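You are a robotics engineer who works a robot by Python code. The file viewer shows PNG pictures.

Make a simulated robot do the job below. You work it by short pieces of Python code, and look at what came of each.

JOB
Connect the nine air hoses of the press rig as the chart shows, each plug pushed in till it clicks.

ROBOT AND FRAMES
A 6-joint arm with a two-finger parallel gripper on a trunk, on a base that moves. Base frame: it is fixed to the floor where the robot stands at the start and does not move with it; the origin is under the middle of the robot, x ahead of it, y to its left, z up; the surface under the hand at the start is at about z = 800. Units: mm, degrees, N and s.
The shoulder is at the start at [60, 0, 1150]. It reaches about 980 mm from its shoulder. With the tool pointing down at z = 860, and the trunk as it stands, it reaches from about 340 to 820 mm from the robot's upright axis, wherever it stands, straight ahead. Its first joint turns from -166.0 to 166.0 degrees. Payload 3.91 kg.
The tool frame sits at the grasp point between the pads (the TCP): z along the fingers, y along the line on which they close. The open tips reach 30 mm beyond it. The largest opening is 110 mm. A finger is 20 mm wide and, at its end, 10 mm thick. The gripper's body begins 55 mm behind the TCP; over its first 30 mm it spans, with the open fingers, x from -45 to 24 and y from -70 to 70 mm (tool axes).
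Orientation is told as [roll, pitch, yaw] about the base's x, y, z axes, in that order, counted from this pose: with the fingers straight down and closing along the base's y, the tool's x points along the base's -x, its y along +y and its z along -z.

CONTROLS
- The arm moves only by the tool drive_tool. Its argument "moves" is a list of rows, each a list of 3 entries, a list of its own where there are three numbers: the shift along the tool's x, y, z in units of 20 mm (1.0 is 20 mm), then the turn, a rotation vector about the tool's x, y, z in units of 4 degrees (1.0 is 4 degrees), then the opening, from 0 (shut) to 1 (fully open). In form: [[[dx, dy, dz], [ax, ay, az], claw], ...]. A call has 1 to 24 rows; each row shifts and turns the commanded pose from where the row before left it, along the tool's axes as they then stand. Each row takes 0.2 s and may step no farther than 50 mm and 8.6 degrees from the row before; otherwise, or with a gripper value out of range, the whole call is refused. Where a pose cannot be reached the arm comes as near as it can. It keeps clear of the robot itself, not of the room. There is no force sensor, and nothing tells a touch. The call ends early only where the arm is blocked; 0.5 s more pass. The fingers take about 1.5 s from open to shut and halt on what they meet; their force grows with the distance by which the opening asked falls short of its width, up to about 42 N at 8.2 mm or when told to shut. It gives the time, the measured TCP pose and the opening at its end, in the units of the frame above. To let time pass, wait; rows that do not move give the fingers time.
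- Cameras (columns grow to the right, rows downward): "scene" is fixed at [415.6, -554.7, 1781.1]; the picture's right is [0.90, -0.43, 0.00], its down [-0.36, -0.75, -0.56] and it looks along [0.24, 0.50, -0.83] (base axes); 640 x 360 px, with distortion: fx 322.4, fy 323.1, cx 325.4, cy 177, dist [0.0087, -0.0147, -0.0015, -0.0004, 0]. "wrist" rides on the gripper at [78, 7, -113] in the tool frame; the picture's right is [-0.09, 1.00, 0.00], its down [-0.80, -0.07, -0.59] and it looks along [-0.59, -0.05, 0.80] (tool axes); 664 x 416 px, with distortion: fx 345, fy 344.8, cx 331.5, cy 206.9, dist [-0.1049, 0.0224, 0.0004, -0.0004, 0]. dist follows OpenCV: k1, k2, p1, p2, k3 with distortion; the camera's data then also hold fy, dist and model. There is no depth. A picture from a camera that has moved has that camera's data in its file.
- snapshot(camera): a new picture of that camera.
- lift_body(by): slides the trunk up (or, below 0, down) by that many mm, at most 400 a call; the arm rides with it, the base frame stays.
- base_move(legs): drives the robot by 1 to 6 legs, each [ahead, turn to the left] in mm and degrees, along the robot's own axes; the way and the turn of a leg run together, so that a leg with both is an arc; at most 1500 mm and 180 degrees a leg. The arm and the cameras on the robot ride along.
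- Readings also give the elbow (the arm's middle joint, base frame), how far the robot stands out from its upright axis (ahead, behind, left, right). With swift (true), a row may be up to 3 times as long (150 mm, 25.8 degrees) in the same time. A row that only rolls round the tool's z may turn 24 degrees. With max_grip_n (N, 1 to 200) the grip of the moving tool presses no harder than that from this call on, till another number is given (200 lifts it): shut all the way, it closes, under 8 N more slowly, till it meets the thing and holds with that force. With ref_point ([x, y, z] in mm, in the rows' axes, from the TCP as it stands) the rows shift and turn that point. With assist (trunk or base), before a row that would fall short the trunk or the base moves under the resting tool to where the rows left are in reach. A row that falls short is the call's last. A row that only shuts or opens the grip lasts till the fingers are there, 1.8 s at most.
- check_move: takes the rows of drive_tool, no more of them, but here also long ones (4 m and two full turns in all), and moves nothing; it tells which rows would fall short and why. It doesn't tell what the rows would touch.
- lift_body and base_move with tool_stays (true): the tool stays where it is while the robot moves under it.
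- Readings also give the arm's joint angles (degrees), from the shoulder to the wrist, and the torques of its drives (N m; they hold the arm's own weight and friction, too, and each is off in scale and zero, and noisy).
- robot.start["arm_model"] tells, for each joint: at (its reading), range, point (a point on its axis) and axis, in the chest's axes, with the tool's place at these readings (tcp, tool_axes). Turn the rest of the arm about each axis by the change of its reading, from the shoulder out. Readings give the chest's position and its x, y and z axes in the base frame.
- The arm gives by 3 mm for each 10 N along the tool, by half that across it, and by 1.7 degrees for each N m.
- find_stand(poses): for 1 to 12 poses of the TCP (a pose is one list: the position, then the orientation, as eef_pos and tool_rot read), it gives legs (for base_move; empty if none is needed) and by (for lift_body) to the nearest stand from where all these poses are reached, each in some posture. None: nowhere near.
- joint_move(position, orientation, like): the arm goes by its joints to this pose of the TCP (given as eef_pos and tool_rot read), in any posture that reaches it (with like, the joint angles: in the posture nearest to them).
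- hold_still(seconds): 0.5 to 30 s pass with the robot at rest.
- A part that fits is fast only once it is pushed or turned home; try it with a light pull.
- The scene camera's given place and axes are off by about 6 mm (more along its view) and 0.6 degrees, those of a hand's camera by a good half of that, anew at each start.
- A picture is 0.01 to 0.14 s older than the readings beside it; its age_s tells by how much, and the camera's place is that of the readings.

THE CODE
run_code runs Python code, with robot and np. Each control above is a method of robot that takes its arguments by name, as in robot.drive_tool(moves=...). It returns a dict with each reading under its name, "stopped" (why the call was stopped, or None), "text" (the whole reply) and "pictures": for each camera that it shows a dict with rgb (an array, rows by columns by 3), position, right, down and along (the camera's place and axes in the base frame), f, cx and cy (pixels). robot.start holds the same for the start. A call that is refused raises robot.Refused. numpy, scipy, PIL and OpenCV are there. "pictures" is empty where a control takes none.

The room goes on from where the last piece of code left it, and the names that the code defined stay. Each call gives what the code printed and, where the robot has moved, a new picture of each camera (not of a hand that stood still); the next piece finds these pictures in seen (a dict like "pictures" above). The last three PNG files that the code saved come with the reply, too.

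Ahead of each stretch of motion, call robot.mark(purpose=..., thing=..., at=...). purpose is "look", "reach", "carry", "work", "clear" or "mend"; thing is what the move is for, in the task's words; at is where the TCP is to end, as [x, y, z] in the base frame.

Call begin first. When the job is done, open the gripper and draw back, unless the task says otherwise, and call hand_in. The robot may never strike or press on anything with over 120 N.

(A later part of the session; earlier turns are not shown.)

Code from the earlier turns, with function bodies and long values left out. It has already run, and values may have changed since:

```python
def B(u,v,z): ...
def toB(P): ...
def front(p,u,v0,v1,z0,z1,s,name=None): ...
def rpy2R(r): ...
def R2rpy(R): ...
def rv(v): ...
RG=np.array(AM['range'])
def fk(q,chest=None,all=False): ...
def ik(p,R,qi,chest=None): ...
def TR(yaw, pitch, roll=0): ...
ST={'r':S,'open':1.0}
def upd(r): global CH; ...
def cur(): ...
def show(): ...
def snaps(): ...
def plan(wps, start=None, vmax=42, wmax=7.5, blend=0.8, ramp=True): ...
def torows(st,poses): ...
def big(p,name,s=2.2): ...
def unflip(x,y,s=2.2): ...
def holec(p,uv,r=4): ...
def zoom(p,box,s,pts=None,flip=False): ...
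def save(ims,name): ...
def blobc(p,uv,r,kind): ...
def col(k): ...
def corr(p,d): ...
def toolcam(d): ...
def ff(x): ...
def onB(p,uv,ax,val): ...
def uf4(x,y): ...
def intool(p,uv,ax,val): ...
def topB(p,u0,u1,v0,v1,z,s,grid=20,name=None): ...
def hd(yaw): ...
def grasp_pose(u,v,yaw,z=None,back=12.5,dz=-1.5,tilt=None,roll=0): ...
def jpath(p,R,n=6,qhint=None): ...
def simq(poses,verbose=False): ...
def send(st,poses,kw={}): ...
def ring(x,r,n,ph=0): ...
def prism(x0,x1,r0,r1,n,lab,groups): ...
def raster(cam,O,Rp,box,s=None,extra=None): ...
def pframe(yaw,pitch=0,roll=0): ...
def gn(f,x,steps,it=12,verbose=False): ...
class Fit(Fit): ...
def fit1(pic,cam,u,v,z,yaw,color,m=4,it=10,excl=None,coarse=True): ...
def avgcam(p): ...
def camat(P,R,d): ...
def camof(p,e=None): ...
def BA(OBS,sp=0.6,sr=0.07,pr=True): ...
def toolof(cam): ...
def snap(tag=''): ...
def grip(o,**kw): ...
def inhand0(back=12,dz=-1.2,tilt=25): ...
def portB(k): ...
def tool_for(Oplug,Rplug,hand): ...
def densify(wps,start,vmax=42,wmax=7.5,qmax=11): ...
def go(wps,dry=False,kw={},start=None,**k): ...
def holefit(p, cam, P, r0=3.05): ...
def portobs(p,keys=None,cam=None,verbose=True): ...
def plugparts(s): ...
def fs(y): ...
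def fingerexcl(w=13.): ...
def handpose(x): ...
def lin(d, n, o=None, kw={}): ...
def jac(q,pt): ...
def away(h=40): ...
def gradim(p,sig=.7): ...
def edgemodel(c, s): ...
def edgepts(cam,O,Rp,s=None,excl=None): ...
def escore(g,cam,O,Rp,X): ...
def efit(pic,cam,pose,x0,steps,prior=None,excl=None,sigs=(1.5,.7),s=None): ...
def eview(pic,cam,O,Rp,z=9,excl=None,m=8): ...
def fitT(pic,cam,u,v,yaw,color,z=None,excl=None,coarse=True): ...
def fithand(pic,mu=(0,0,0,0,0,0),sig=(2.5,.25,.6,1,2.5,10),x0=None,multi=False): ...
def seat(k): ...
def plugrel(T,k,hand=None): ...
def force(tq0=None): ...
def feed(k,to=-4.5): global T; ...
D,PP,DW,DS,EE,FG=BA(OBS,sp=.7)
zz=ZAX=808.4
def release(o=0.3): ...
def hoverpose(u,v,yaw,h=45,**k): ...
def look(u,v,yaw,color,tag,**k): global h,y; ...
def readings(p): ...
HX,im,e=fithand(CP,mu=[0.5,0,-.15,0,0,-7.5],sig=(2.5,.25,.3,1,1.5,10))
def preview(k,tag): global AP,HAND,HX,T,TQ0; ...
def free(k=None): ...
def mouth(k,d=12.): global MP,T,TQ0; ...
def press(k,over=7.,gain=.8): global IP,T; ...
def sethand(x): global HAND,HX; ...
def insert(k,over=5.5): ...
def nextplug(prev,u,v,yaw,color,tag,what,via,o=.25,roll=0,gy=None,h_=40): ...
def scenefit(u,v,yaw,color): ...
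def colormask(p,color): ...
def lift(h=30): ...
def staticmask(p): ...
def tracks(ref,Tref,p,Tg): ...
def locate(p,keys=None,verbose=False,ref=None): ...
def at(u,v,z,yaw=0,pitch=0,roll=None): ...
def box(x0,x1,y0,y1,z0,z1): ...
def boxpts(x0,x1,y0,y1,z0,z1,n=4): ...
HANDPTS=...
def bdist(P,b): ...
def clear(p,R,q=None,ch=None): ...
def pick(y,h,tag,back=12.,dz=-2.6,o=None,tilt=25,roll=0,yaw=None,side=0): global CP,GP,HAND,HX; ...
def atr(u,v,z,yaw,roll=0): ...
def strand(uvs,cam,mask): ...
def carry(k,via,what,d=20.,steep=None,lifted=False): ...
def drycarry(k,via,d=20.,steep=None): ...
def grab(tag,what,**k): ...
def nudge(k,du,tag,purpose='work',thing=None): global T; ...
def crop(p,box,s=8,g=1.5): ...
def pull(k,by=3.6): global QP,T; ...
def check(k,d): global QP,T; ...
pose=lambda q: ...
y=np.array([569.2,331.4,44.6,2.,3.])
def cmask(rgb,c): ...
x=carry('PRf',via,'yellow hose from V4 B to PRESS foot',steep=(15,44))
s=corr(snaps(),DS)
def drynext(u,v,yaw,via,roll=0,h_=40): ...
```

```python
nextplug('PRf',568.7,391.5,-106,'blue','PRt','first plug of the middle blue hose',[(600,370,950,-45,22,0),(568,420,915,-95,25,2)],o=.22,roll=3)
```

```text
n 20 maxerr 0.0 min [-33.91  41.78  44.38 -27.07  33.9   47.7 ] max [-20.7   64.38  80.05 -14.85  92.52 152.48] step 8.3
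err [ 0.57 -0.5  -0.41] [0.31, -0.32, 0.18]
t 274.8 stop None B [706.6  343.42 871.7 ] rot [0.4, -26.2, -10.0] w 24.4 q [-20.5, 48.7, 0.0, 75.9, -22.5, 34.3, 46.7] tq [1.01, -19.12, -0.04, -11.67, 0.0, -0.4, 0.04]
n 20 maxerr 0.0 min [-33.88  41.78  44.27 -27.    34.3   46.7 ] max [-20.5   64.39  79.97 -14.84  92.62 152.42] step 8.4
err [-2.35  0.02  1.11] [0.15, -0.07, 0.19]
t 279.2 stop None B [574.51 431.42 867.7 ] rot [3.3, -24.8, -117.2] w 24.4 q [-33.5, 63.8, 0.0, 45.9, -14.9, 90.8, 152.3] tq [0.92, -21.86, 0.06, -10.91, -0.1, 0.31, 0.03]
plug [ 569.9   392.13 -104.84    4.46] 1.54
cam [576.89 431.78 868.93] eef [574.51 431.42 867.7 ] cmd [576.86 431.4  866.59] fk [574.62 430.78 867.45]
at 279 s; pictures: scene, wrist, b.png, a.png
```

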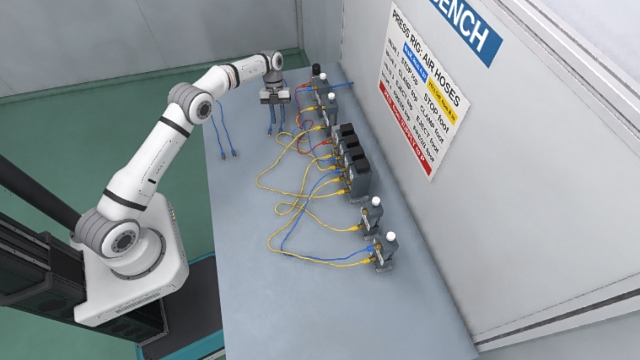

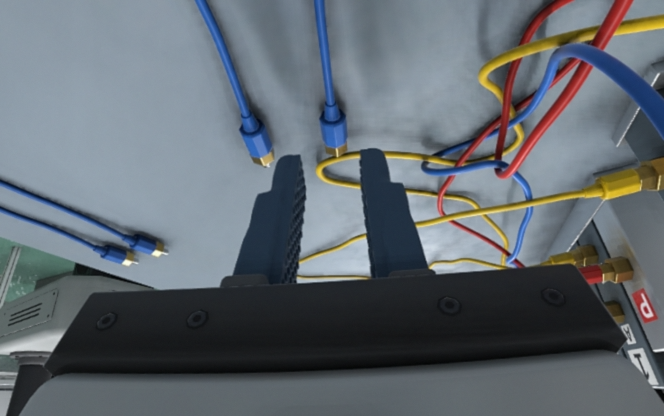

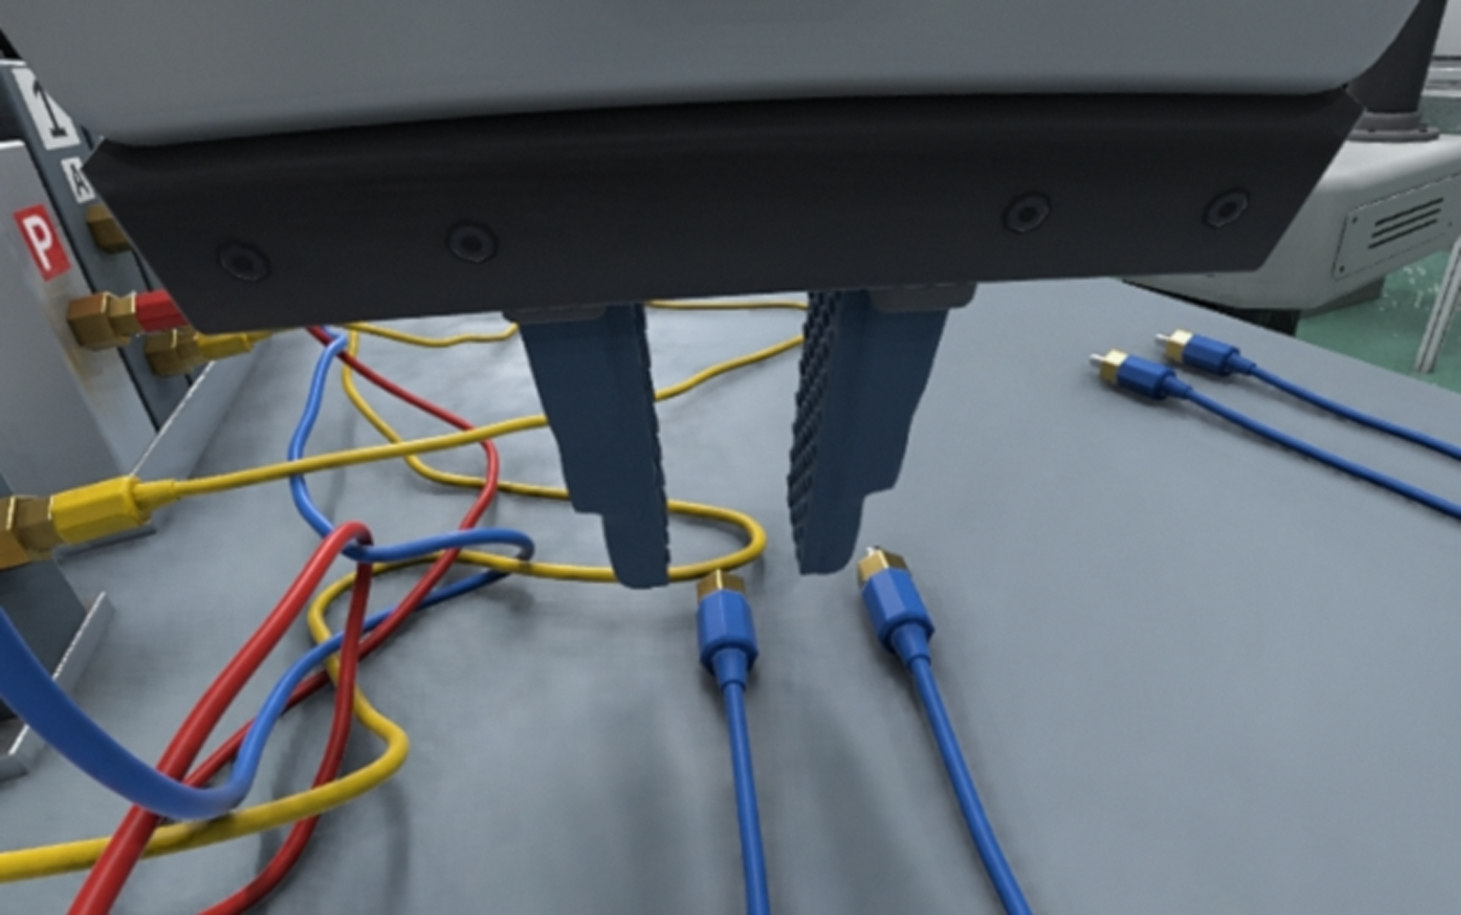

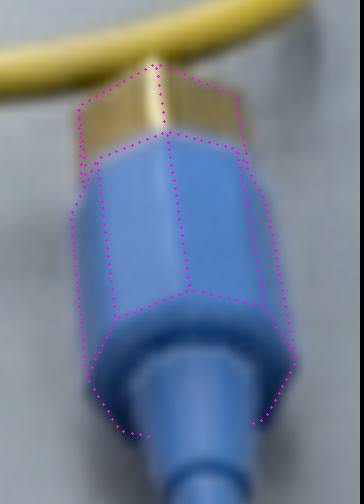

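```python
im=grab('PRt','first plug of the middle blue hose',roll=3,back=12.3)
_lift0=lift
def lift(h=30): return (GP[0]-17*hd(y[2])+[0,0,3],GP[1],None,12)
via=[(572,412,850,-100,0,2),(585,385,915,-65,-3,1),(640,348,950,-12,-3)]
drycarry('PRt',via)
```

```text
[('white/CL', 98.2), ('rail/CL', 102.8), ('white/CLk', 117.3), ('cam/CL', 118.1), ('white/PR', 120.7), ('rail/PR', 122.1)]
n 6 maxerr 0.0 min [-33.5   63.76  45.9  -15.56  84.55 152.18] max [-32.68  64.02  51.98 -14.9   90.8  152.47] step 2.0
err [-0.74 -0.8   1.67] [0.19, 0.02, 0.29]
t 281.2 stop None B [573.97 414.36 831.9 ] rot [3.2, -24.8, -115.9] w 12.5 q [-32.7, 63.2, 0.0, 52.8, -15.5, 84.1, 152.3] tq [1.22, -19.68, -0.06, -10.65, -0.28, -0.12, 0.06]
cam [572.87 415.09 832.75] eef [573.97 414.36 831.9 ] cmd [574.7  415.17 830.23] fk [573.1  414.52 832.32]
dtq [ 0.3   2.18 -0.12  0.26 -0.18 -0.43  0.03]
hand [ 2.18  0.08 -0.91  0.34  2.23  0.65] 1.42
n 21 maxerr 0.0 min [-33.77  36.37  47.37 -22.23  46.74  37.71] max [-20.17  65.14  80.47 -14.67  87.52 152.39] step 9.1
end q [-20.17  44.21   0.    66.59 -14.67  50.2   37.71] [('plug/PR', 0.0), ('tips/PR', 9.7), ('plug/PRk', 11.8), ('tips/PRk', 22.5), ('fing/PR', 24.0), ('fing/PRk', 32.4)]
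[('white/CL', 97.6), ('white/CL', 96.2), ('white/CL', 97.8), ('white/CL', 104.0), ('white/CL', 110.2), ('rail/CL', 113.1), ('rail/CL', 115.1), ('rail/CL', 118.7), ('rail/CL', 120.2), ('rail/CL', 119.8), ('rail/CL', 119.9), ('tips/PR', 116.6), ('plug/PR', 108.5), ('plug/PR', 100.6), ('plug/PR', 91.4), ('plug/PR', 75.4), ('plug/PR', 52.9), ('plug/PR', 35.2), ('plug/PR', 18.7), ('plug/PR', 2.3), ('plug/PR', 0.0)]
at 281 s; pictures: scene, wrist, b.png
```

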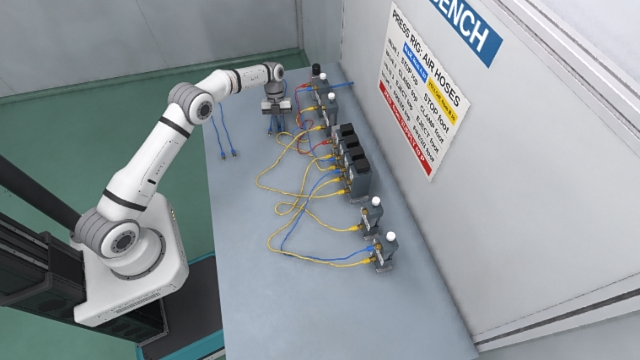

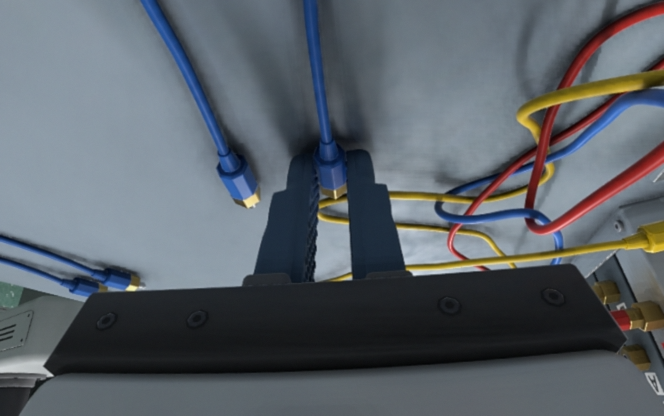

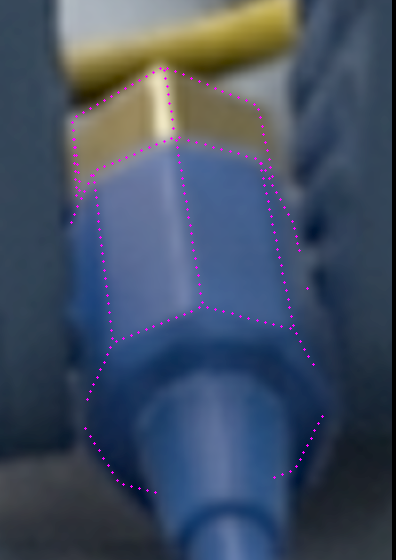

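```python
x=carry('PRt',via,'blue hose to PRESS top');lift=_lift0
```

```text
n 21 maxerr 0.0 min [-33.78  36.23  47.28 -22.23  46.54  39.57] max [-21.06  65.1   80.54 -15.2   87.52 152.39] step 9.0
err [ 0.16 -1.67 -2.83] [0.12, 0.15, -0.26]
t 285.8 stop None B [688.59 342.48 972.2 ] rot [0.1, -22.6, -10.3] w 12.5 q [-21.0, 41.3, 0.0, 72.3, -15.6, 47.8, 39.8] tq [0.95, -18.78, 0.01, -11.86, -0.12, -0.59, 0.08]
PRt [340.44 211.58] [1.67 1.45] [  2.97   0.83 134.  ] True
1A [114.23 163.06] [1.8  1.57] [  2.88   1.08 183.  ] True
locate ['PRt', '1A'] tracks 0 shift [-0.97 -0.77 -0.4 ] [ 0.04  0.01 -0.04] res med/max [0.04 0.06]
cam [688.27 343.37 971.93] eef [688.59 342.48 972.2 ] cmd [688.43 344.15 975.03] fk [687.45 342.6  972.37]
hand now [ 1.23  0.04 -0.91  0.39  1.99  0.37] was [ 2.18  0.   -0.91  0.    2.23  0.65] 1.31
plug-seat [-21.04  -1.65  -2.44] yaw -0.19 pitch -0.16
at 286 s; pictures: scene, wrist, a.png, c.png
```

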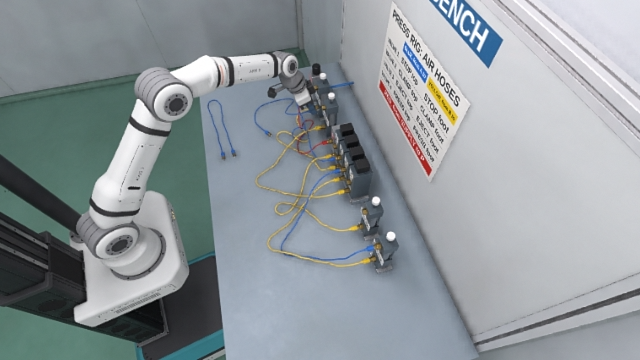

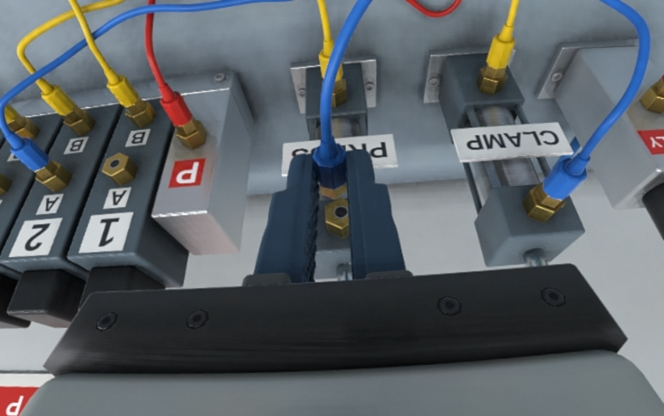

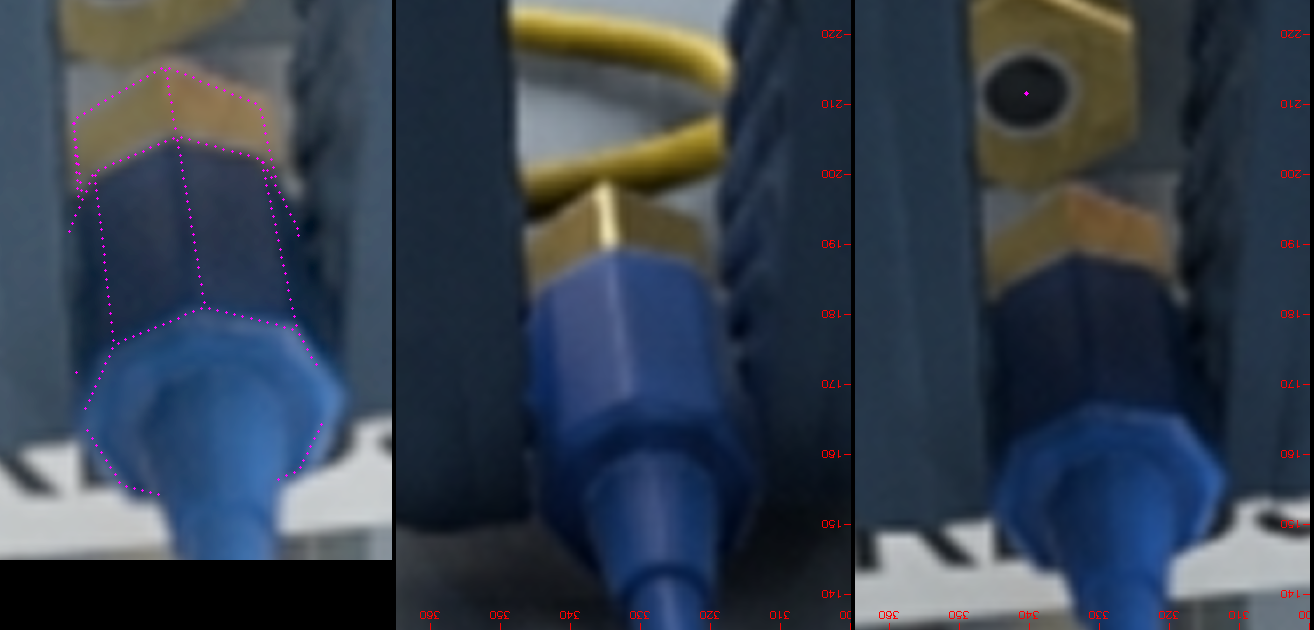

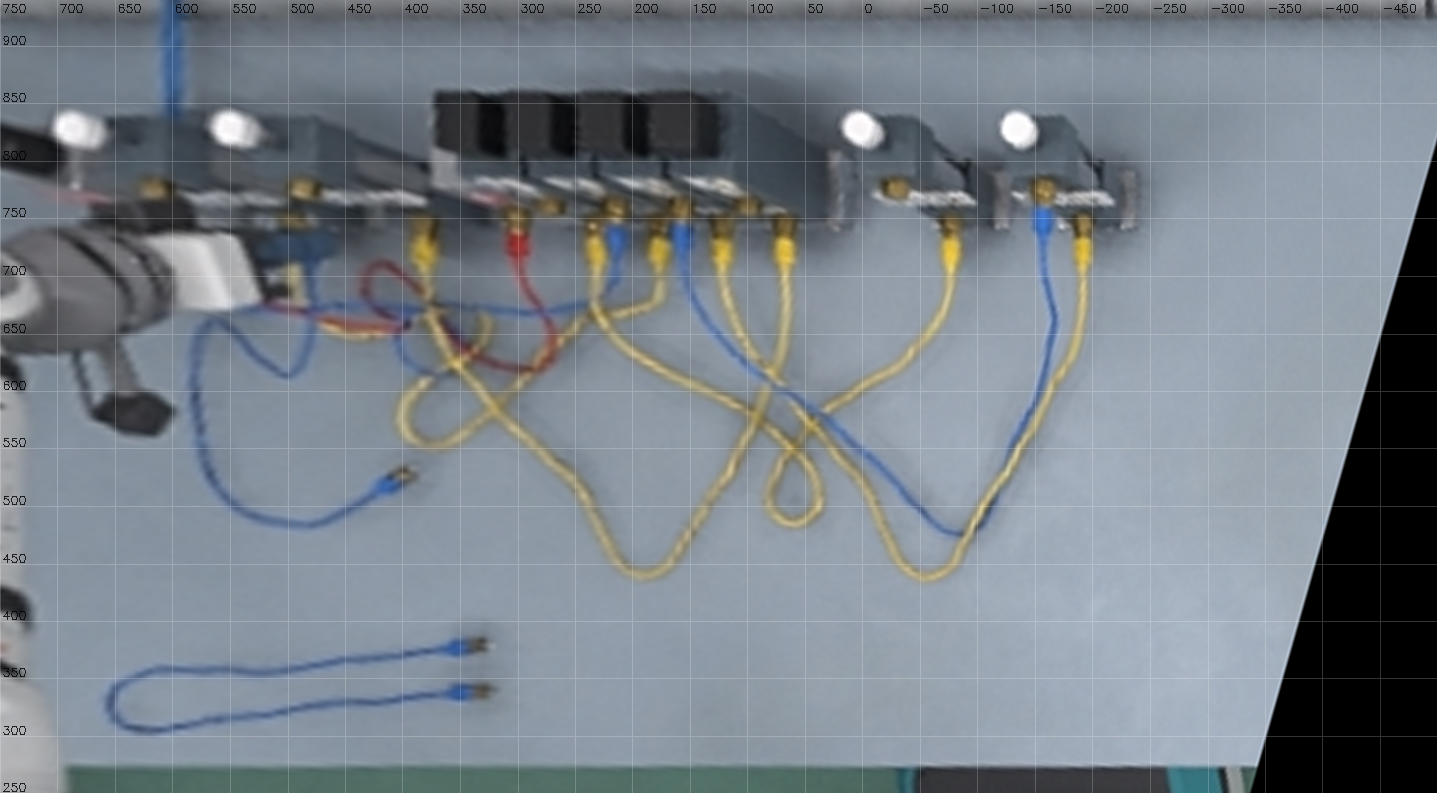

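```python
sethand([1.4,0,-.85,0,1.7,0]);insert('PRt',6.)
```

```text
err [ 0.57  1.13 -0.72] [0.11, -0.43, 0.38]
t 286.7 stop None B [697.54 345.27 974.  ] rot [0.2, -23.7, -9.7] w 12.5 q [-20.8, 42.2, 0.0, 70.4, -15.8, 47.7, 39.3] tq [0.97, -18.92, -0.01, -11.74, -0.05, -0.61, 0.08]
locate ['1A'] tracks 155 shift [-0.11  0.68  0.89] [ 0.05 -0.14  0.09] res med/max [0.16 3.84]
plug-seat [-11.69   2.21   0.57] yaw 0.33 pitch 0.37
err [ 1.5  -1.26 -0.42] [-0.13, 0.33, -0.28]
t 287.4 stop None B [698.98 342.89 974.3 ] rot [-0.2, -23.0, -10.2] w 12.5 q [-20.7, 42.5, 0.0, 69.8, -15.7, 48.8, 39.4] tq [0.7, -19.25, -0.11, -11.99, -0.14, -0.58, 0.06]
locate ['1A'] tracks 157 shift [-0.66  0.2  -0.02] [-0.02  0.01 -0.02] res med/max [0.17 5.26]
plug-seat [-11.91  -0.34  -0.45] yaw -0.17 pitch -0.22
err [-4.91 -0.15  0.57] [0.25, 0.36, 0.08]
t 289.4 stop None B [710.07 343.93 974.7 ] rot [0.2, -22.9, -10.0] w 12.5 q [-20.0, 44.4, 0.0, 66.3, -14.3, 50.2, 37.3] tq [5.21, -18.8, -0.03, -16.96, -1.72, -3.58, 0.07]
force [17.29  1.61 -1.  ]
locate ['1A'] tracks 149 shift [-1.59  0.2   0.35] [ 0.03 -0.05  0.1 ] res med/max [0.28 6.77]
plug-seat [-1.22  0.3   0.15] yaw 0.16 pitch -0.49
err [ 4.83 -0.34  0.37] [0.36, -0.57, 0.2]
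t 290.3 stop None B [709.59 343.74 974.2 ] rot [0.5, -23.8, -10.0] w 12.5 q [-20.2, 43.3, 0.0, 68.4, -15.3, 48.1, 38.4] tq [0.46, -18.86, 0.01, -9.63, 0.25, 1.29, 0.12]
force [-8.09 -3.54  0.24]
locate ['1A'] tracks 149 shift [-1.07  0.23  0.19] [ 0.   -0.08  0.07] res med/max [0.26 5.78]
plug-seat [-1.21  0.22  0.17] yaw 0.24 pitch 0.56
HOLDS PRt
at 290 s; pictures: scene, wrist, a.png
```

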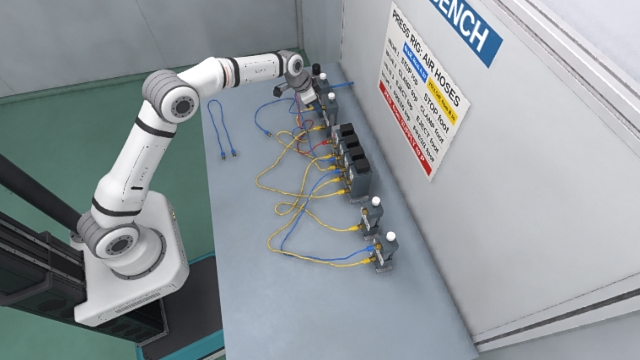

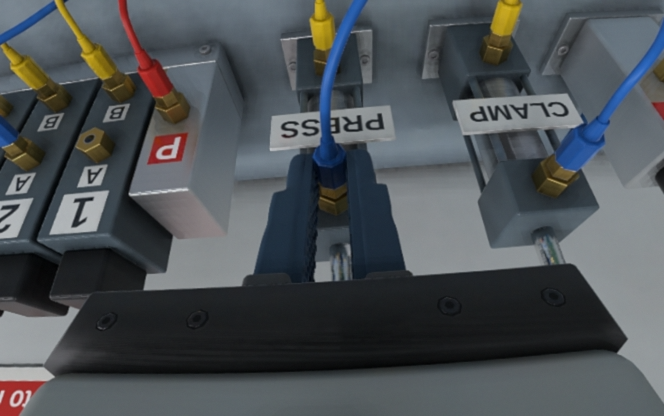

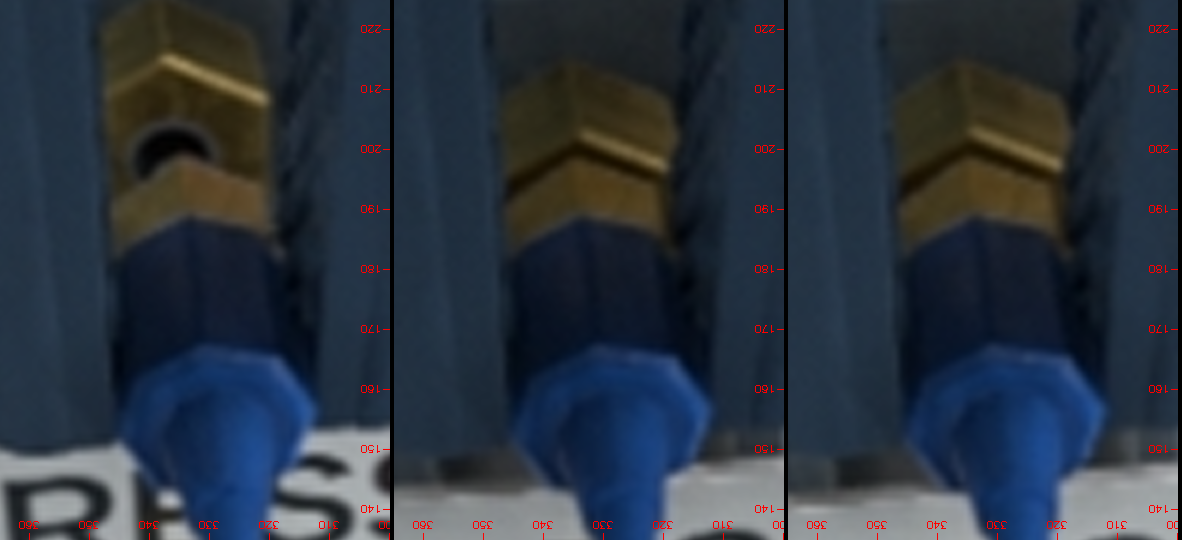

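```python
f=scenefit(527,396,-56,'blue')
nextplug('PRt',f[0],f[1],f[2],'blue','4A','second plug of the blue hose from PRESS top',[(580,350,1015,-18,22),(510,410,950,-48,24)],o=.25)
s=corr(snaps(),DS); topB(s,250,940,-500,750,806,1.15,50,'c.png')
```

```text
scene [529.18 394.78 -55.11] 4.1
n 14 maxerr 0.0 min [-40.83  30.33  68.4  -27.31  48.1   38.4 ] max [-20.2   46.4   86.21 -15.3   64.52 120.76] step 10.5
err [ 1.33 -1.37  0.94] [0.13, 0.18, 0.14]
t 291.2 stop None B [708.86 342.7  975.6 ] rot [0.1, -23.1, -9.9] w 27.8 q [-20.1, 43.7, 0.0, 67.5, -14.9, 49.3, 37.8] tq [0.73, -18.68, -0.14, -12.28, -0.06, -0.4, 0.04]
n 14 maxerr 0.0 min [-40.8   30.45  67.5  -27.29  49.27  37.8 ] max [-20.1   46.49  86.16 -14.9   64.51 120.72] step 10.5
err [-0.52 -1.13  2.73] [0.05, 0.12, -0.03]
t 294.5 stop None B [505.44 426.95 869.4 ] rot [-0.1, -24.9, -65.1] w 27.8 q [-40.5, 46.2, 0.0, 81.1, -27.1, 62.6, 120.4] tq [0.9, -18.81, 0.05, -10.1, -0.17, 0.16, 0.0]
plug [529.5  395.47 -57.19  14.77] 1.48
cam [505.38 428.11 869.07] eef [505.44 426.95 869.4 ] cmd [505.96 428.09 866.67] fk [506.79 427.11 869.43]
at 294 s; pictures: scene, wrist, b.png, a.png, c.png
```

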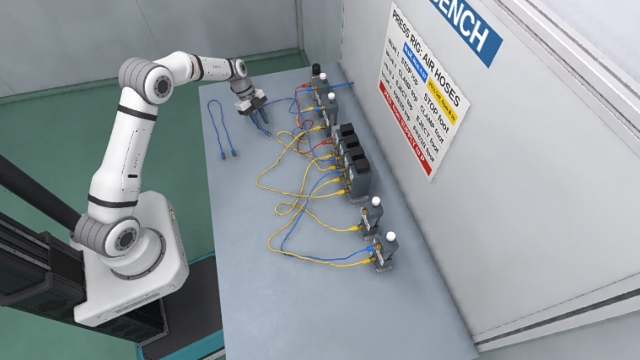

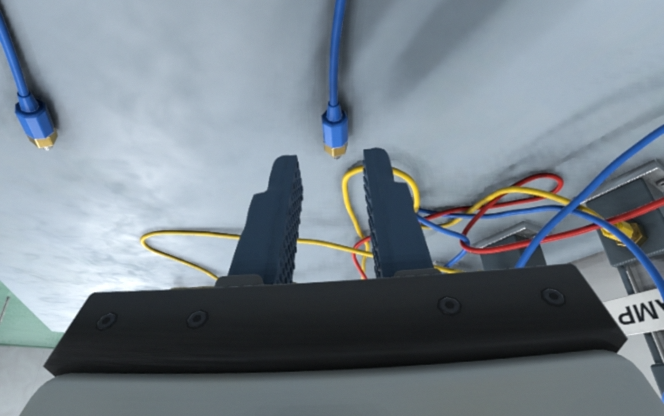

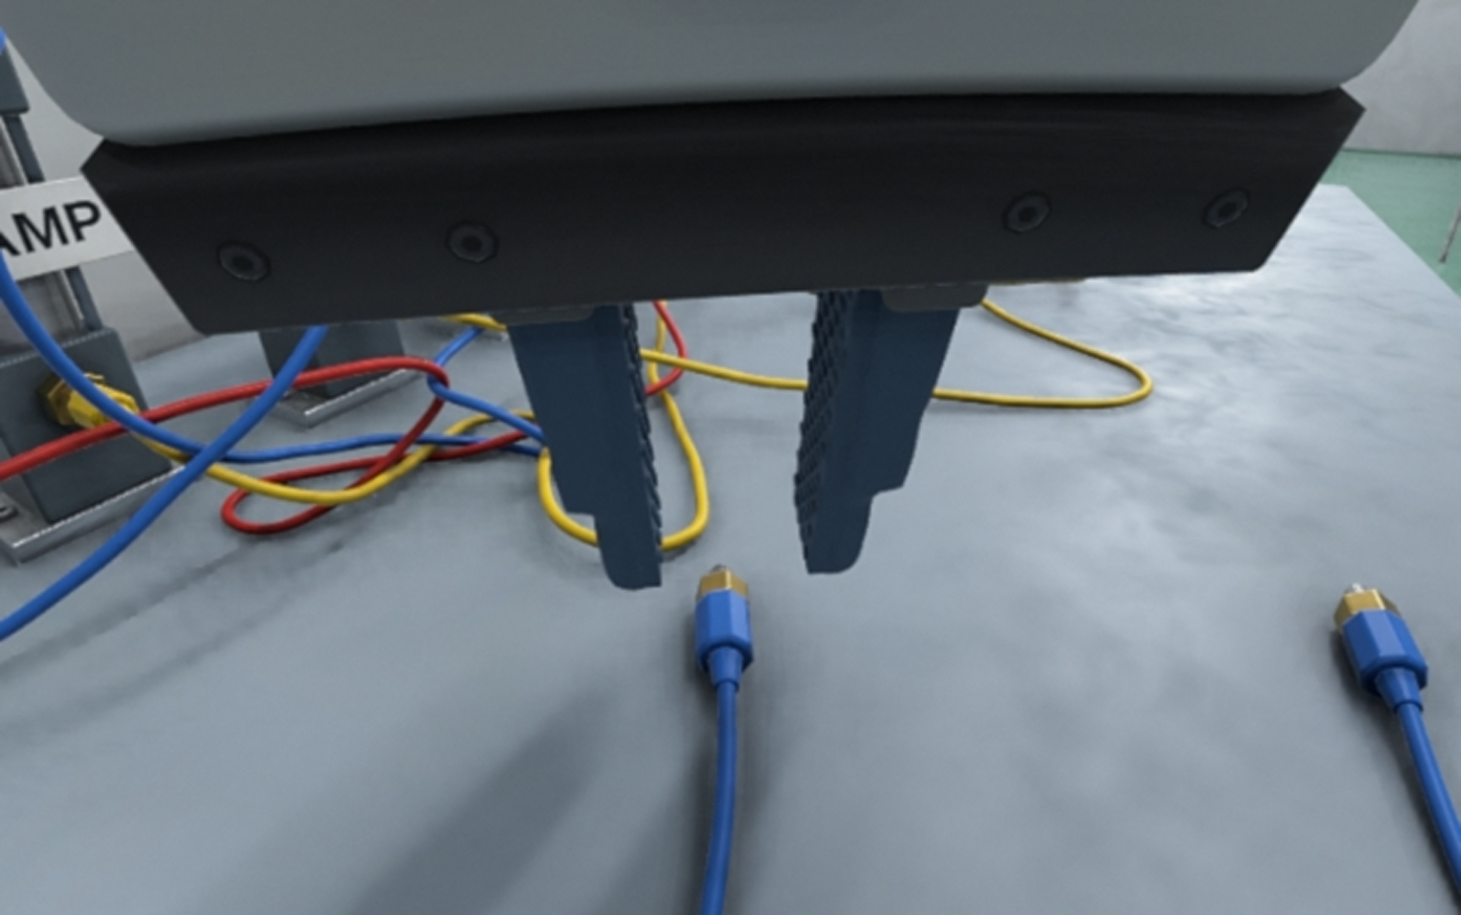

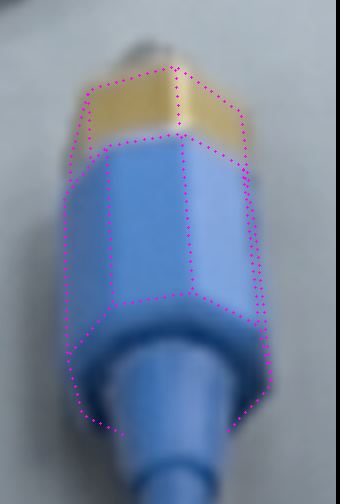

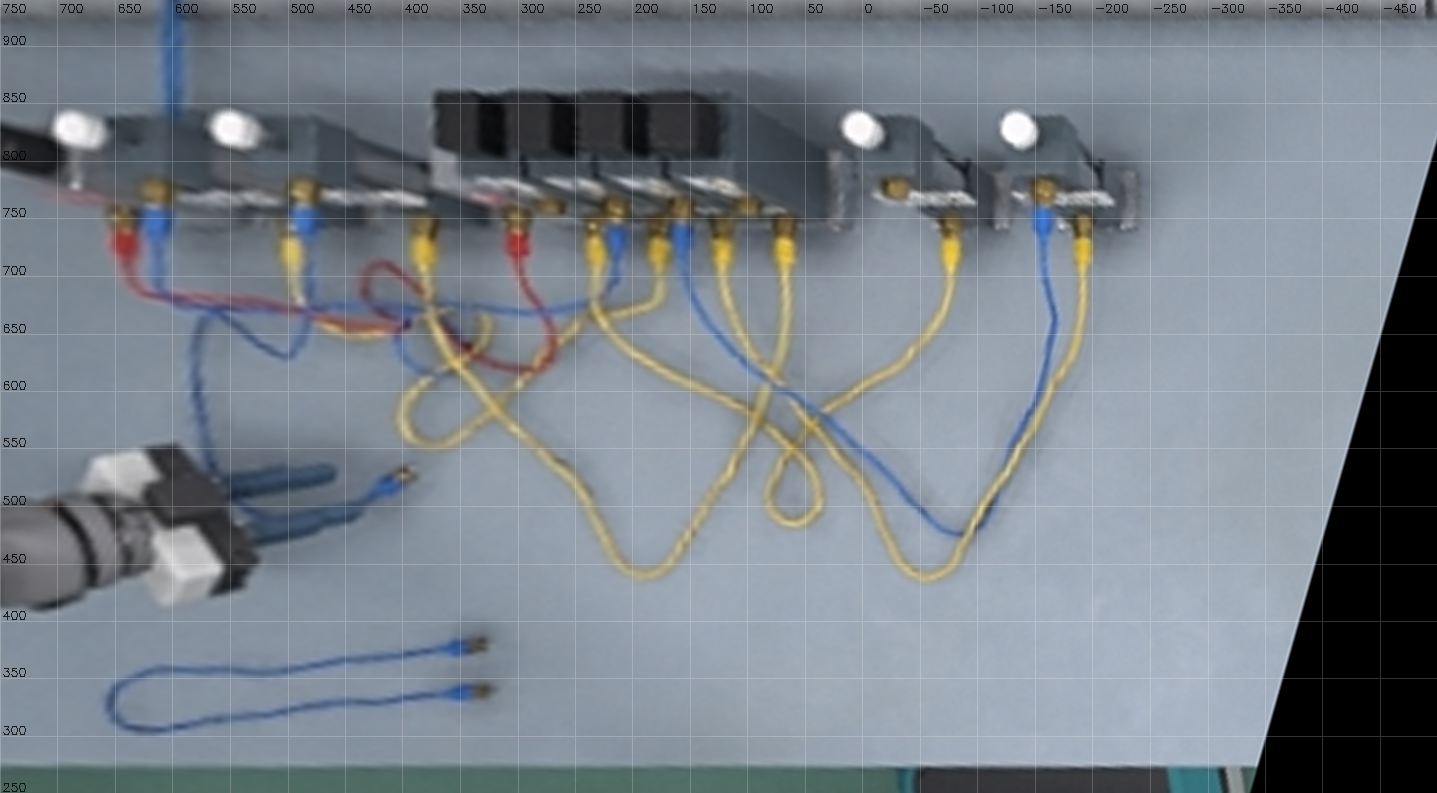

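```python
im=grab('4A','second plug of the blue hose from PRESS top')
via=[(530,280,872,-62,-3),(555,115,905,-40,-7),(632,48,912,-5,-5)]
drycarry('4A',via)
```

```text
[('rail/CL', 179.2), ('white/CL', 181.0), ('fing/CL', 191.2), ('rail/PR', 195.5), ('tips/CL', 196.7), ('motor/CL', 197.2)]
n 6 maxerr 0.0 min [-40.5   46.2   81.04 -28.09  59.51 120.4 ] max [-39.06  49.58  81.56 -27.1   62.6  122.99] step 1.0
err [ 0.19 -1.29  1.98] [0.22, -0.01, 0.24]
t 296.6 stop None B [517.12 413.68 831.8 ] rot [0.1, -24.8, -67.0] w 12.1 q [-38.9, 49.4, 0.0, 81.4, -27.9, 59.5, 122.5] tq [1.66, -17.28, -0.09, -9.56, -0.34, -0.19, 0.04]
cam [517.09 415.91 830.26] eef [517.12 413.68 831.8 ] cmd [516.94 414.97 829.82] fk [518.35 414.96 832.66]
dtq [ 0.76  1.53 -0.14  0.54 -0.17 -0.35  0.04]
hand [ 1.86 -0.12 -0.4   0.35  0.77 15.04] 1.3
n 21 maxerr 0.0 min [-39.05  20.66  81.4  -27.98  24.49   5.74] max [  6.62  49.4  114.05  -3.    60.7  122.77] step 11.1
end q [ 6.62 34.08  0.   94.03 -3.   27.75  5.74] [('plug/valves', 0.0), ('tips/valves', 11.5), ('motor/sol', 22.7), ('fing/valves', 23.8), ('motor/valves', 35.8), ('rail/valves', 41.9)]
[('rail/CL', 179.2), ('rail/CL', 179.1), ('rail/CL', 178.3), ('rail/PR', 178.3), ('rail/PR', 174.2), ('rail/PR', 172.0), ('rail/Pblock', 174.5), ('rail/valves', 169.7), ('rail/valves', 167.6), ('rail/valves', 164.8), ('rail/valves', 158.4), ('plug/valves', 146.8), ('plug/valves', 133.1), ('plug/valves', 120.1), ('plug/valves', 107.8), ('plug/valves', 87.8), ('plug/valves', 57.1), ('plug/valves', 36.6), ('plug/valves', 19.6), ('plug/valves', 4.1), ('plug/valves', 0.0)]
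at 297 s; pictures: scene, wrist, b.png
```

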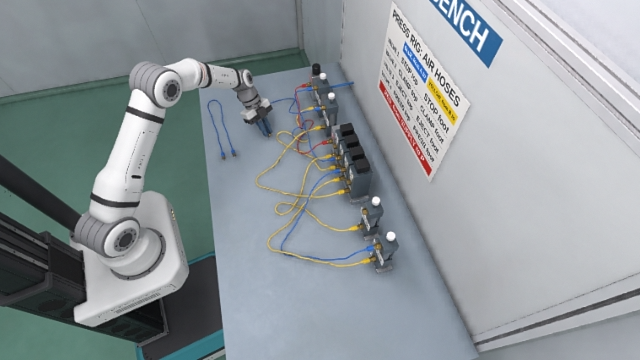

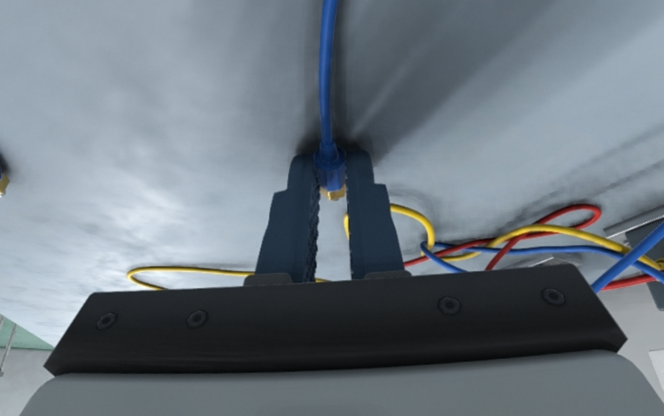

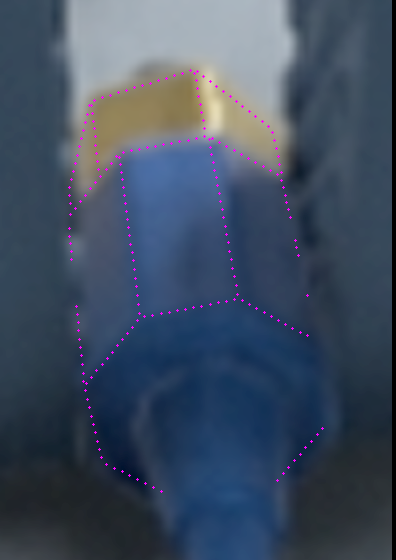

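```python
x=carry('4A',via,'blue hose from PRESS top to V4 A')
```

```text
n 21 maxerr 0.0 min [-39.05  20.68  81.4  -27.99  24.3    6.19] max [  6.49  49.4  114.09  -3.32  60.75 122.79] step 11.0
err [ 2.85 -0.85  0.17] [-0.24, -0.34, 0.22]
t 301.1 stop None B [690.9   42.62 925.1 ] rot [-0.2, -24.6, -9.7] w 12.1 q [6.5, 31.8, 0.0, 98.0, -3.6, 25.7, 6.1] tq [1.04, -15.51, -0.05, -11.25, 0.09, -0.53, 0.02]
1A [626.45 183.45] [-0.15 -0.58] [  2.99   0.65 196.  ] True
4A [336.7  203.87] [-0.34 -0.2 ] [  2.77   5.06 133.  ] False
locate ['1A'] tracks 0 shift [0.12 0.03 0.27] [ 0.01 -0.   -0.  ] res med/max [0.01 0.01]
cam [691.66  43.4  924.92] eef [690.9   42.62 925.1 ] cmd [688.05  43.47 924.93] fk [690.94  43.27 925.94]
hand now [ 1.4  -0.18 -0.38  0.15  0.7  15.95] was [ 1.86  0.   -0.4   0.    0.77 15.04] 1.29
plug-seat [-17.63  -0.3    0.43] yaw 0.10 pitch 0.24
at 301 s; pictures: scene, wrist, a.png, c.png
```

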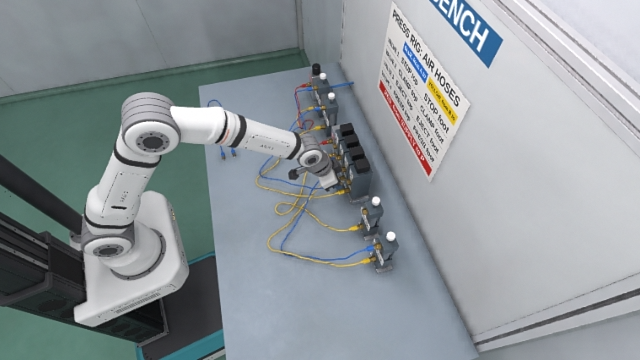

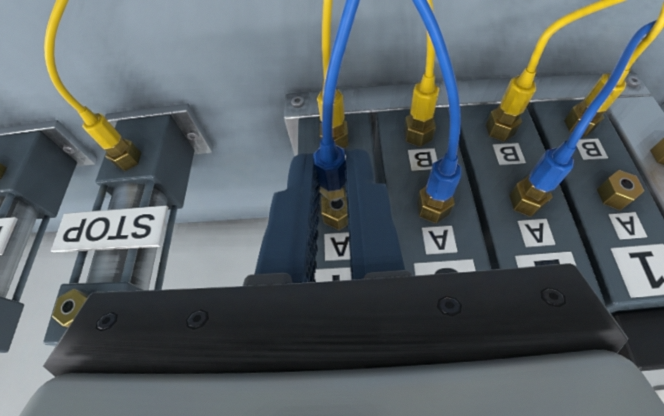

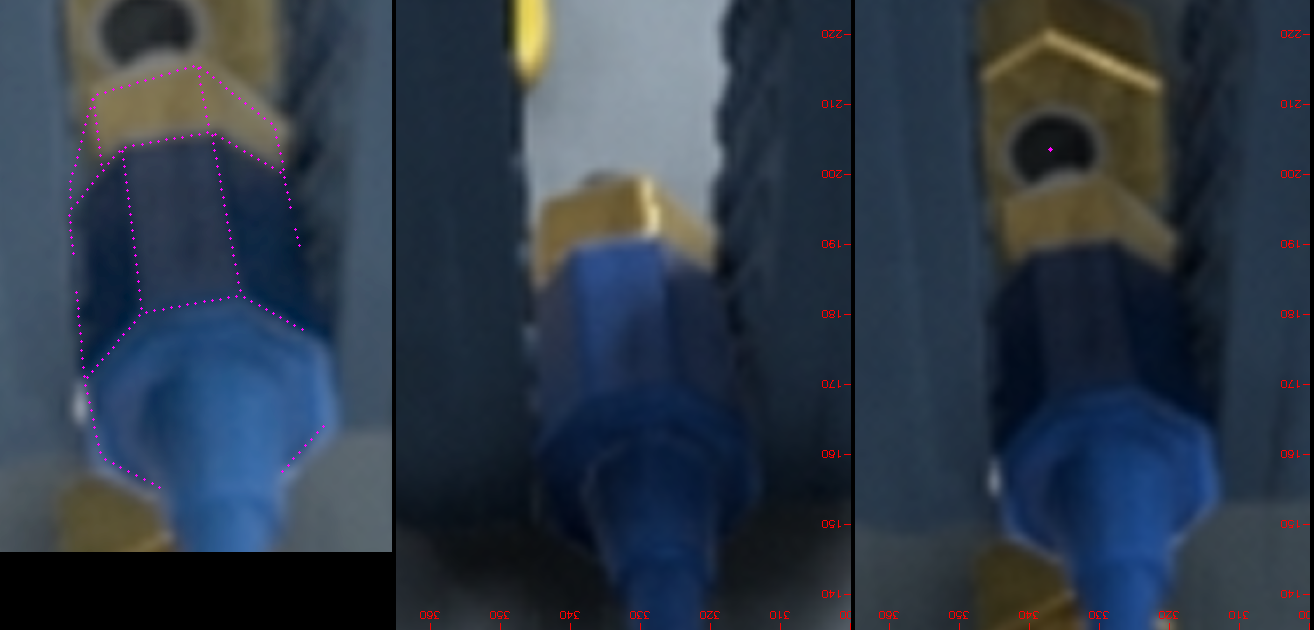

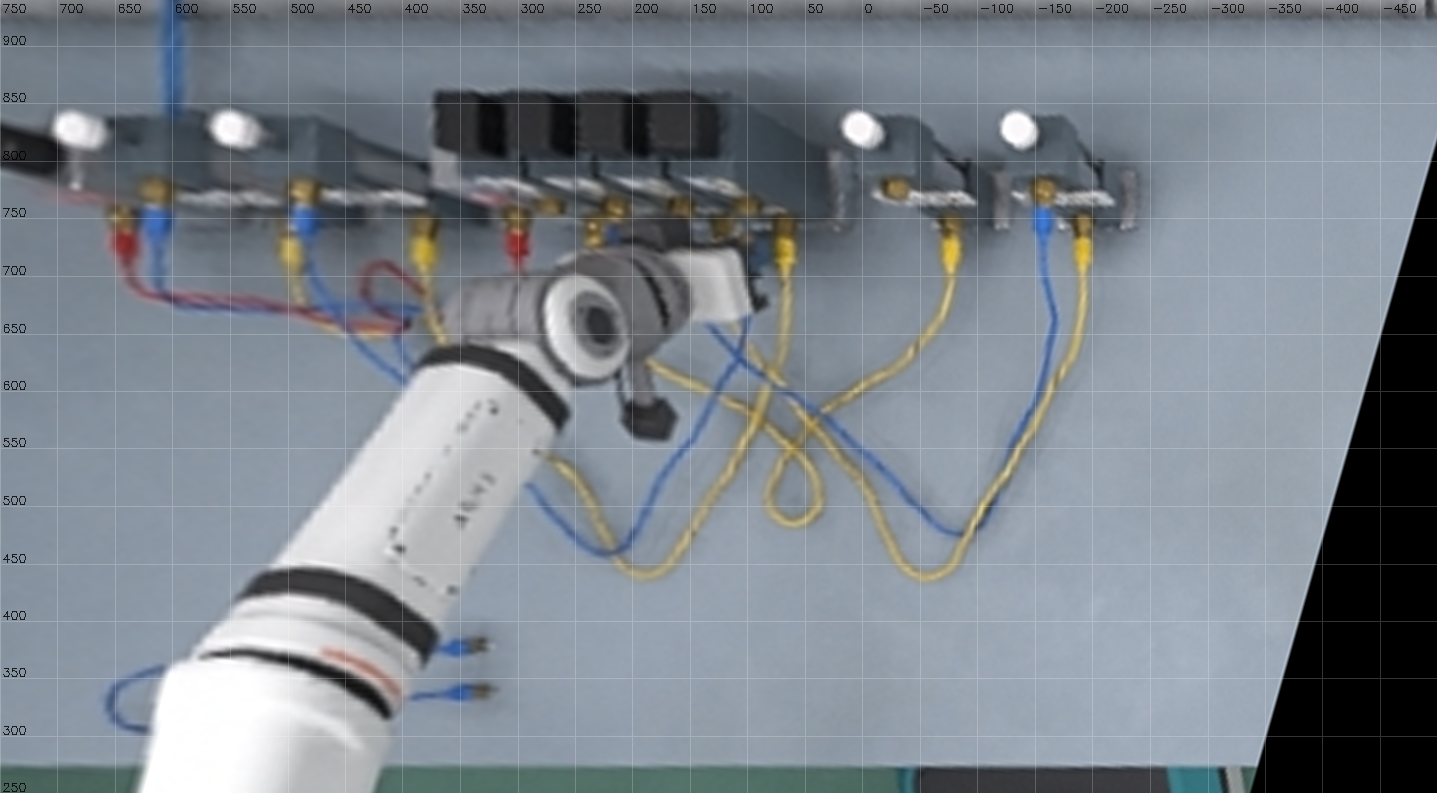

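```python
sethand(x);insert('4A',6.)
```

```text
err [-0.59 -0.37 -1.67] [0.48, 0.12, 0.1]
t 301.9 stop None B [695.89  43.09 923.2 ] rot [0.5, -24.1, -10.1] w 12.1 q [6.8, 32.7, 0.0, 96.7, -1.9, 26.4, 4.6] tq [0.81, -15.85, 0.01, -11.16, 0.1, -0.51, 0.07]
locate ['1A'] tracks 140 shift [-0.6  -0.38 -0.64] [ 0.16 -0.   -0.03] res med/max [ 0.12 71.59]
plug-seat [-13.21  -0.53  -2.07] yaw 0.07 pitch -0.17
err [ 1.44 -1.45 -0.47] [-0.39, -0.13, -0.07]
t 302.6 stop None B [698.41  42.02 924.4 ] rot [-0.4, -24.5, -9.9] w 12.1 q [6.5, 32.7, 0.0, 96.4, -4.2, 26.5, 6.9] tq [1.16, -16.41, -0.14, -10.7, 0.09, -0.76, -0.02]
locate ['1A'] tracks 143 shift [-0.53  0.97  0.3 ] [-0.1  -0.   -0.16] res med/max [0.16 6.57]
plug-seat [-11.32  -0.32   0.03] yaw -0.21 pitch 0.12
err [-6.17  1.27  1.53] [0.39, 1.15, -0.12]
t 304.6 stop None B [708.3   44.67 925.9 ] rot [0.2, -23.1, -10.2] w 12.1 q [6.7, 34.6, 0.0, 92.8, -2.3, 29.6, 5.2] tq [1.6, -17.41, -0.1, -19.63, 0.01, -5.02, 0.04]
force [21.17  0.5  -1.04]
locate ['1A'] tracks 136 shift [-0.48 -0.33 -0.6 ] [ 0.04 -0.06 -0.13] res med/max [0.4  1.78]
plug-seat [-1.88  0.08 -0.15] yaw -0.24 pitch -1.19
err [ 3.53 -0.15  0.03] [0.16, -0.13, -0.32]
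t 305.5 stop None B [707.13  43.25 924.1 ] rot [0.2, -24.4, -10.4] w 12.1 q [6.6, 33.8, 0.0, 94.4, -2.9, 27.4, 5.9] tq [-0.28, -16.97, -0.07, -9.03, 0.41, 0.51, 0.02]
force [-7.1   1.84  2.07]
locate ['1A'] tracks 139 shift [-0.9   0.23  0.62] [ 0.05 -0.05 -0.11] res med/max [0.33 2.44]
plug-seat [-1.85  0.08 -0.18] yaw -0.39 pitch 0.07
HOLDS 4A
at 306 s; pictures: scene, wrist, a.png
```

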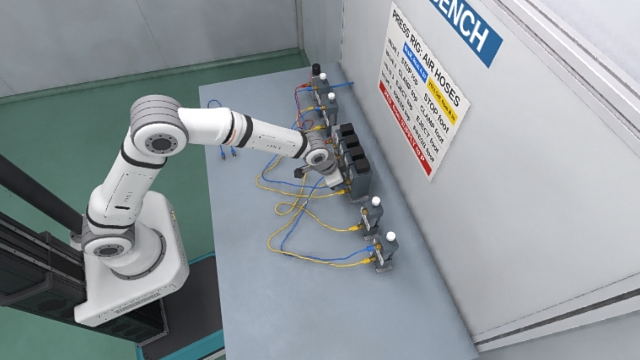

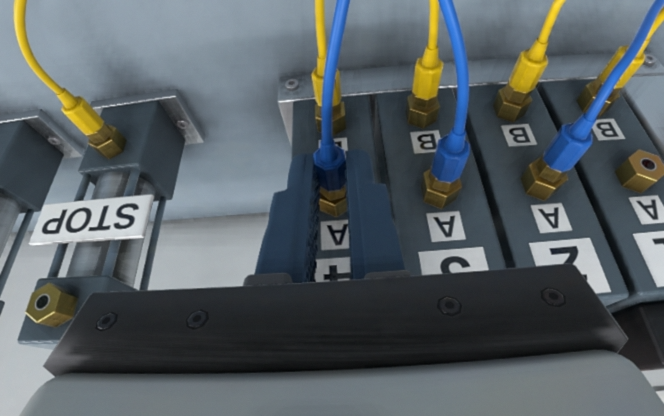

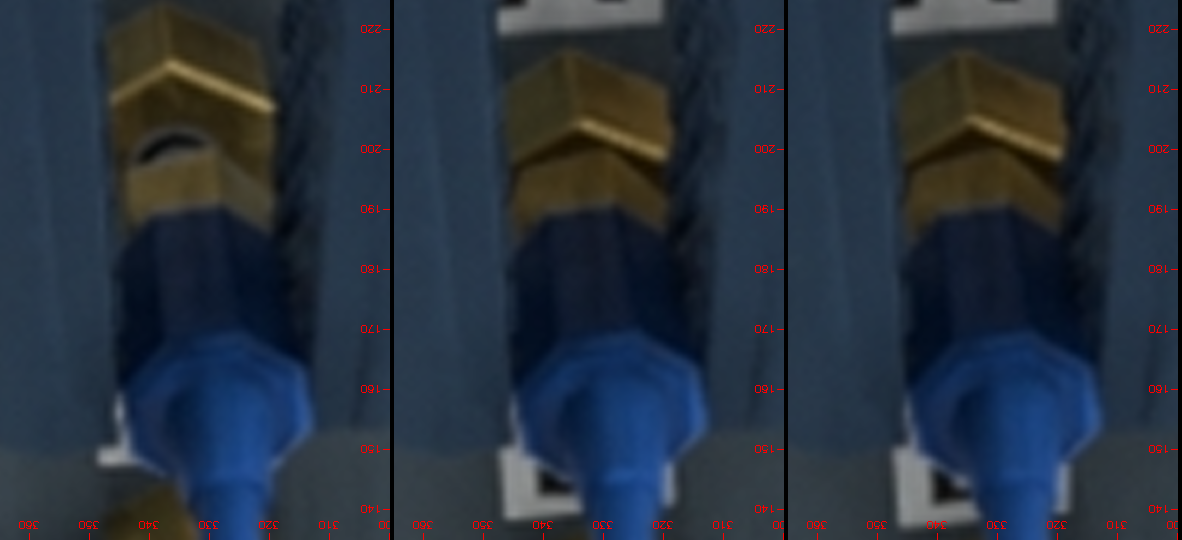

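```python
nextplug('4A',380.5,331,-83,'blue','1A','first plug of the last blue hose',[(570,150,975,-38,19)],o=.25)
s=corr(snaps(),DS); topB(s,250,940,-500,750,806,1.15,50,'c.png')
```

```text
n 19 maxerr 0.0 min [-45.52  20.84  94.4  -27.34  27.28   5.9 ] max [  6.6   36.18 108.86  -2.9   64.26 149.89] step 11.1
err [1.58 0.6  1.54] [0.2, 0.07, -0.02]
t 306.4 stop None B [708.18  44.25 926.2 ] rot [0.2, -24.2, -10.1] w 27.2 q [6.7, 33.8, 0.0, 94.0, -2.7, 28.0, 5.5] tq [1.05, -16.11, 0.0, -10.62, 0.26, -0.66, 0.01]
n 20 maxerr 0.0 min [-45.37  20.93  94.   -27.33  27.55   5.5 ] max [  6.7   36.24 108.85  -2.7   64.04 149.8 ] step 10.5
err [2.19 0.14 1.93] [0.3, -0.02, -0.2]
t 310.8 stop None B [377.74 371.44 868.6 ] rot [0.0, -24.7, -93.2] w 27.2 q [-45.0, 36.0, 0.0, 101.2, -18.5, 62.9, 149.5] tq [1.27, -16.11, 0.03, -8.63, 0.02, 0.35, 0.0]
plug [378.44 332.27 -82.56   7.53] 1.56
cam [377.23 372.12 869.31] eef [377.74 371.44 868.6 ] cmd [375.55 371.3  866.67] fk [379.07 371.05 869.74]
at 311 s; pictures: scene, wrist, b.png, a.png, c.png
```

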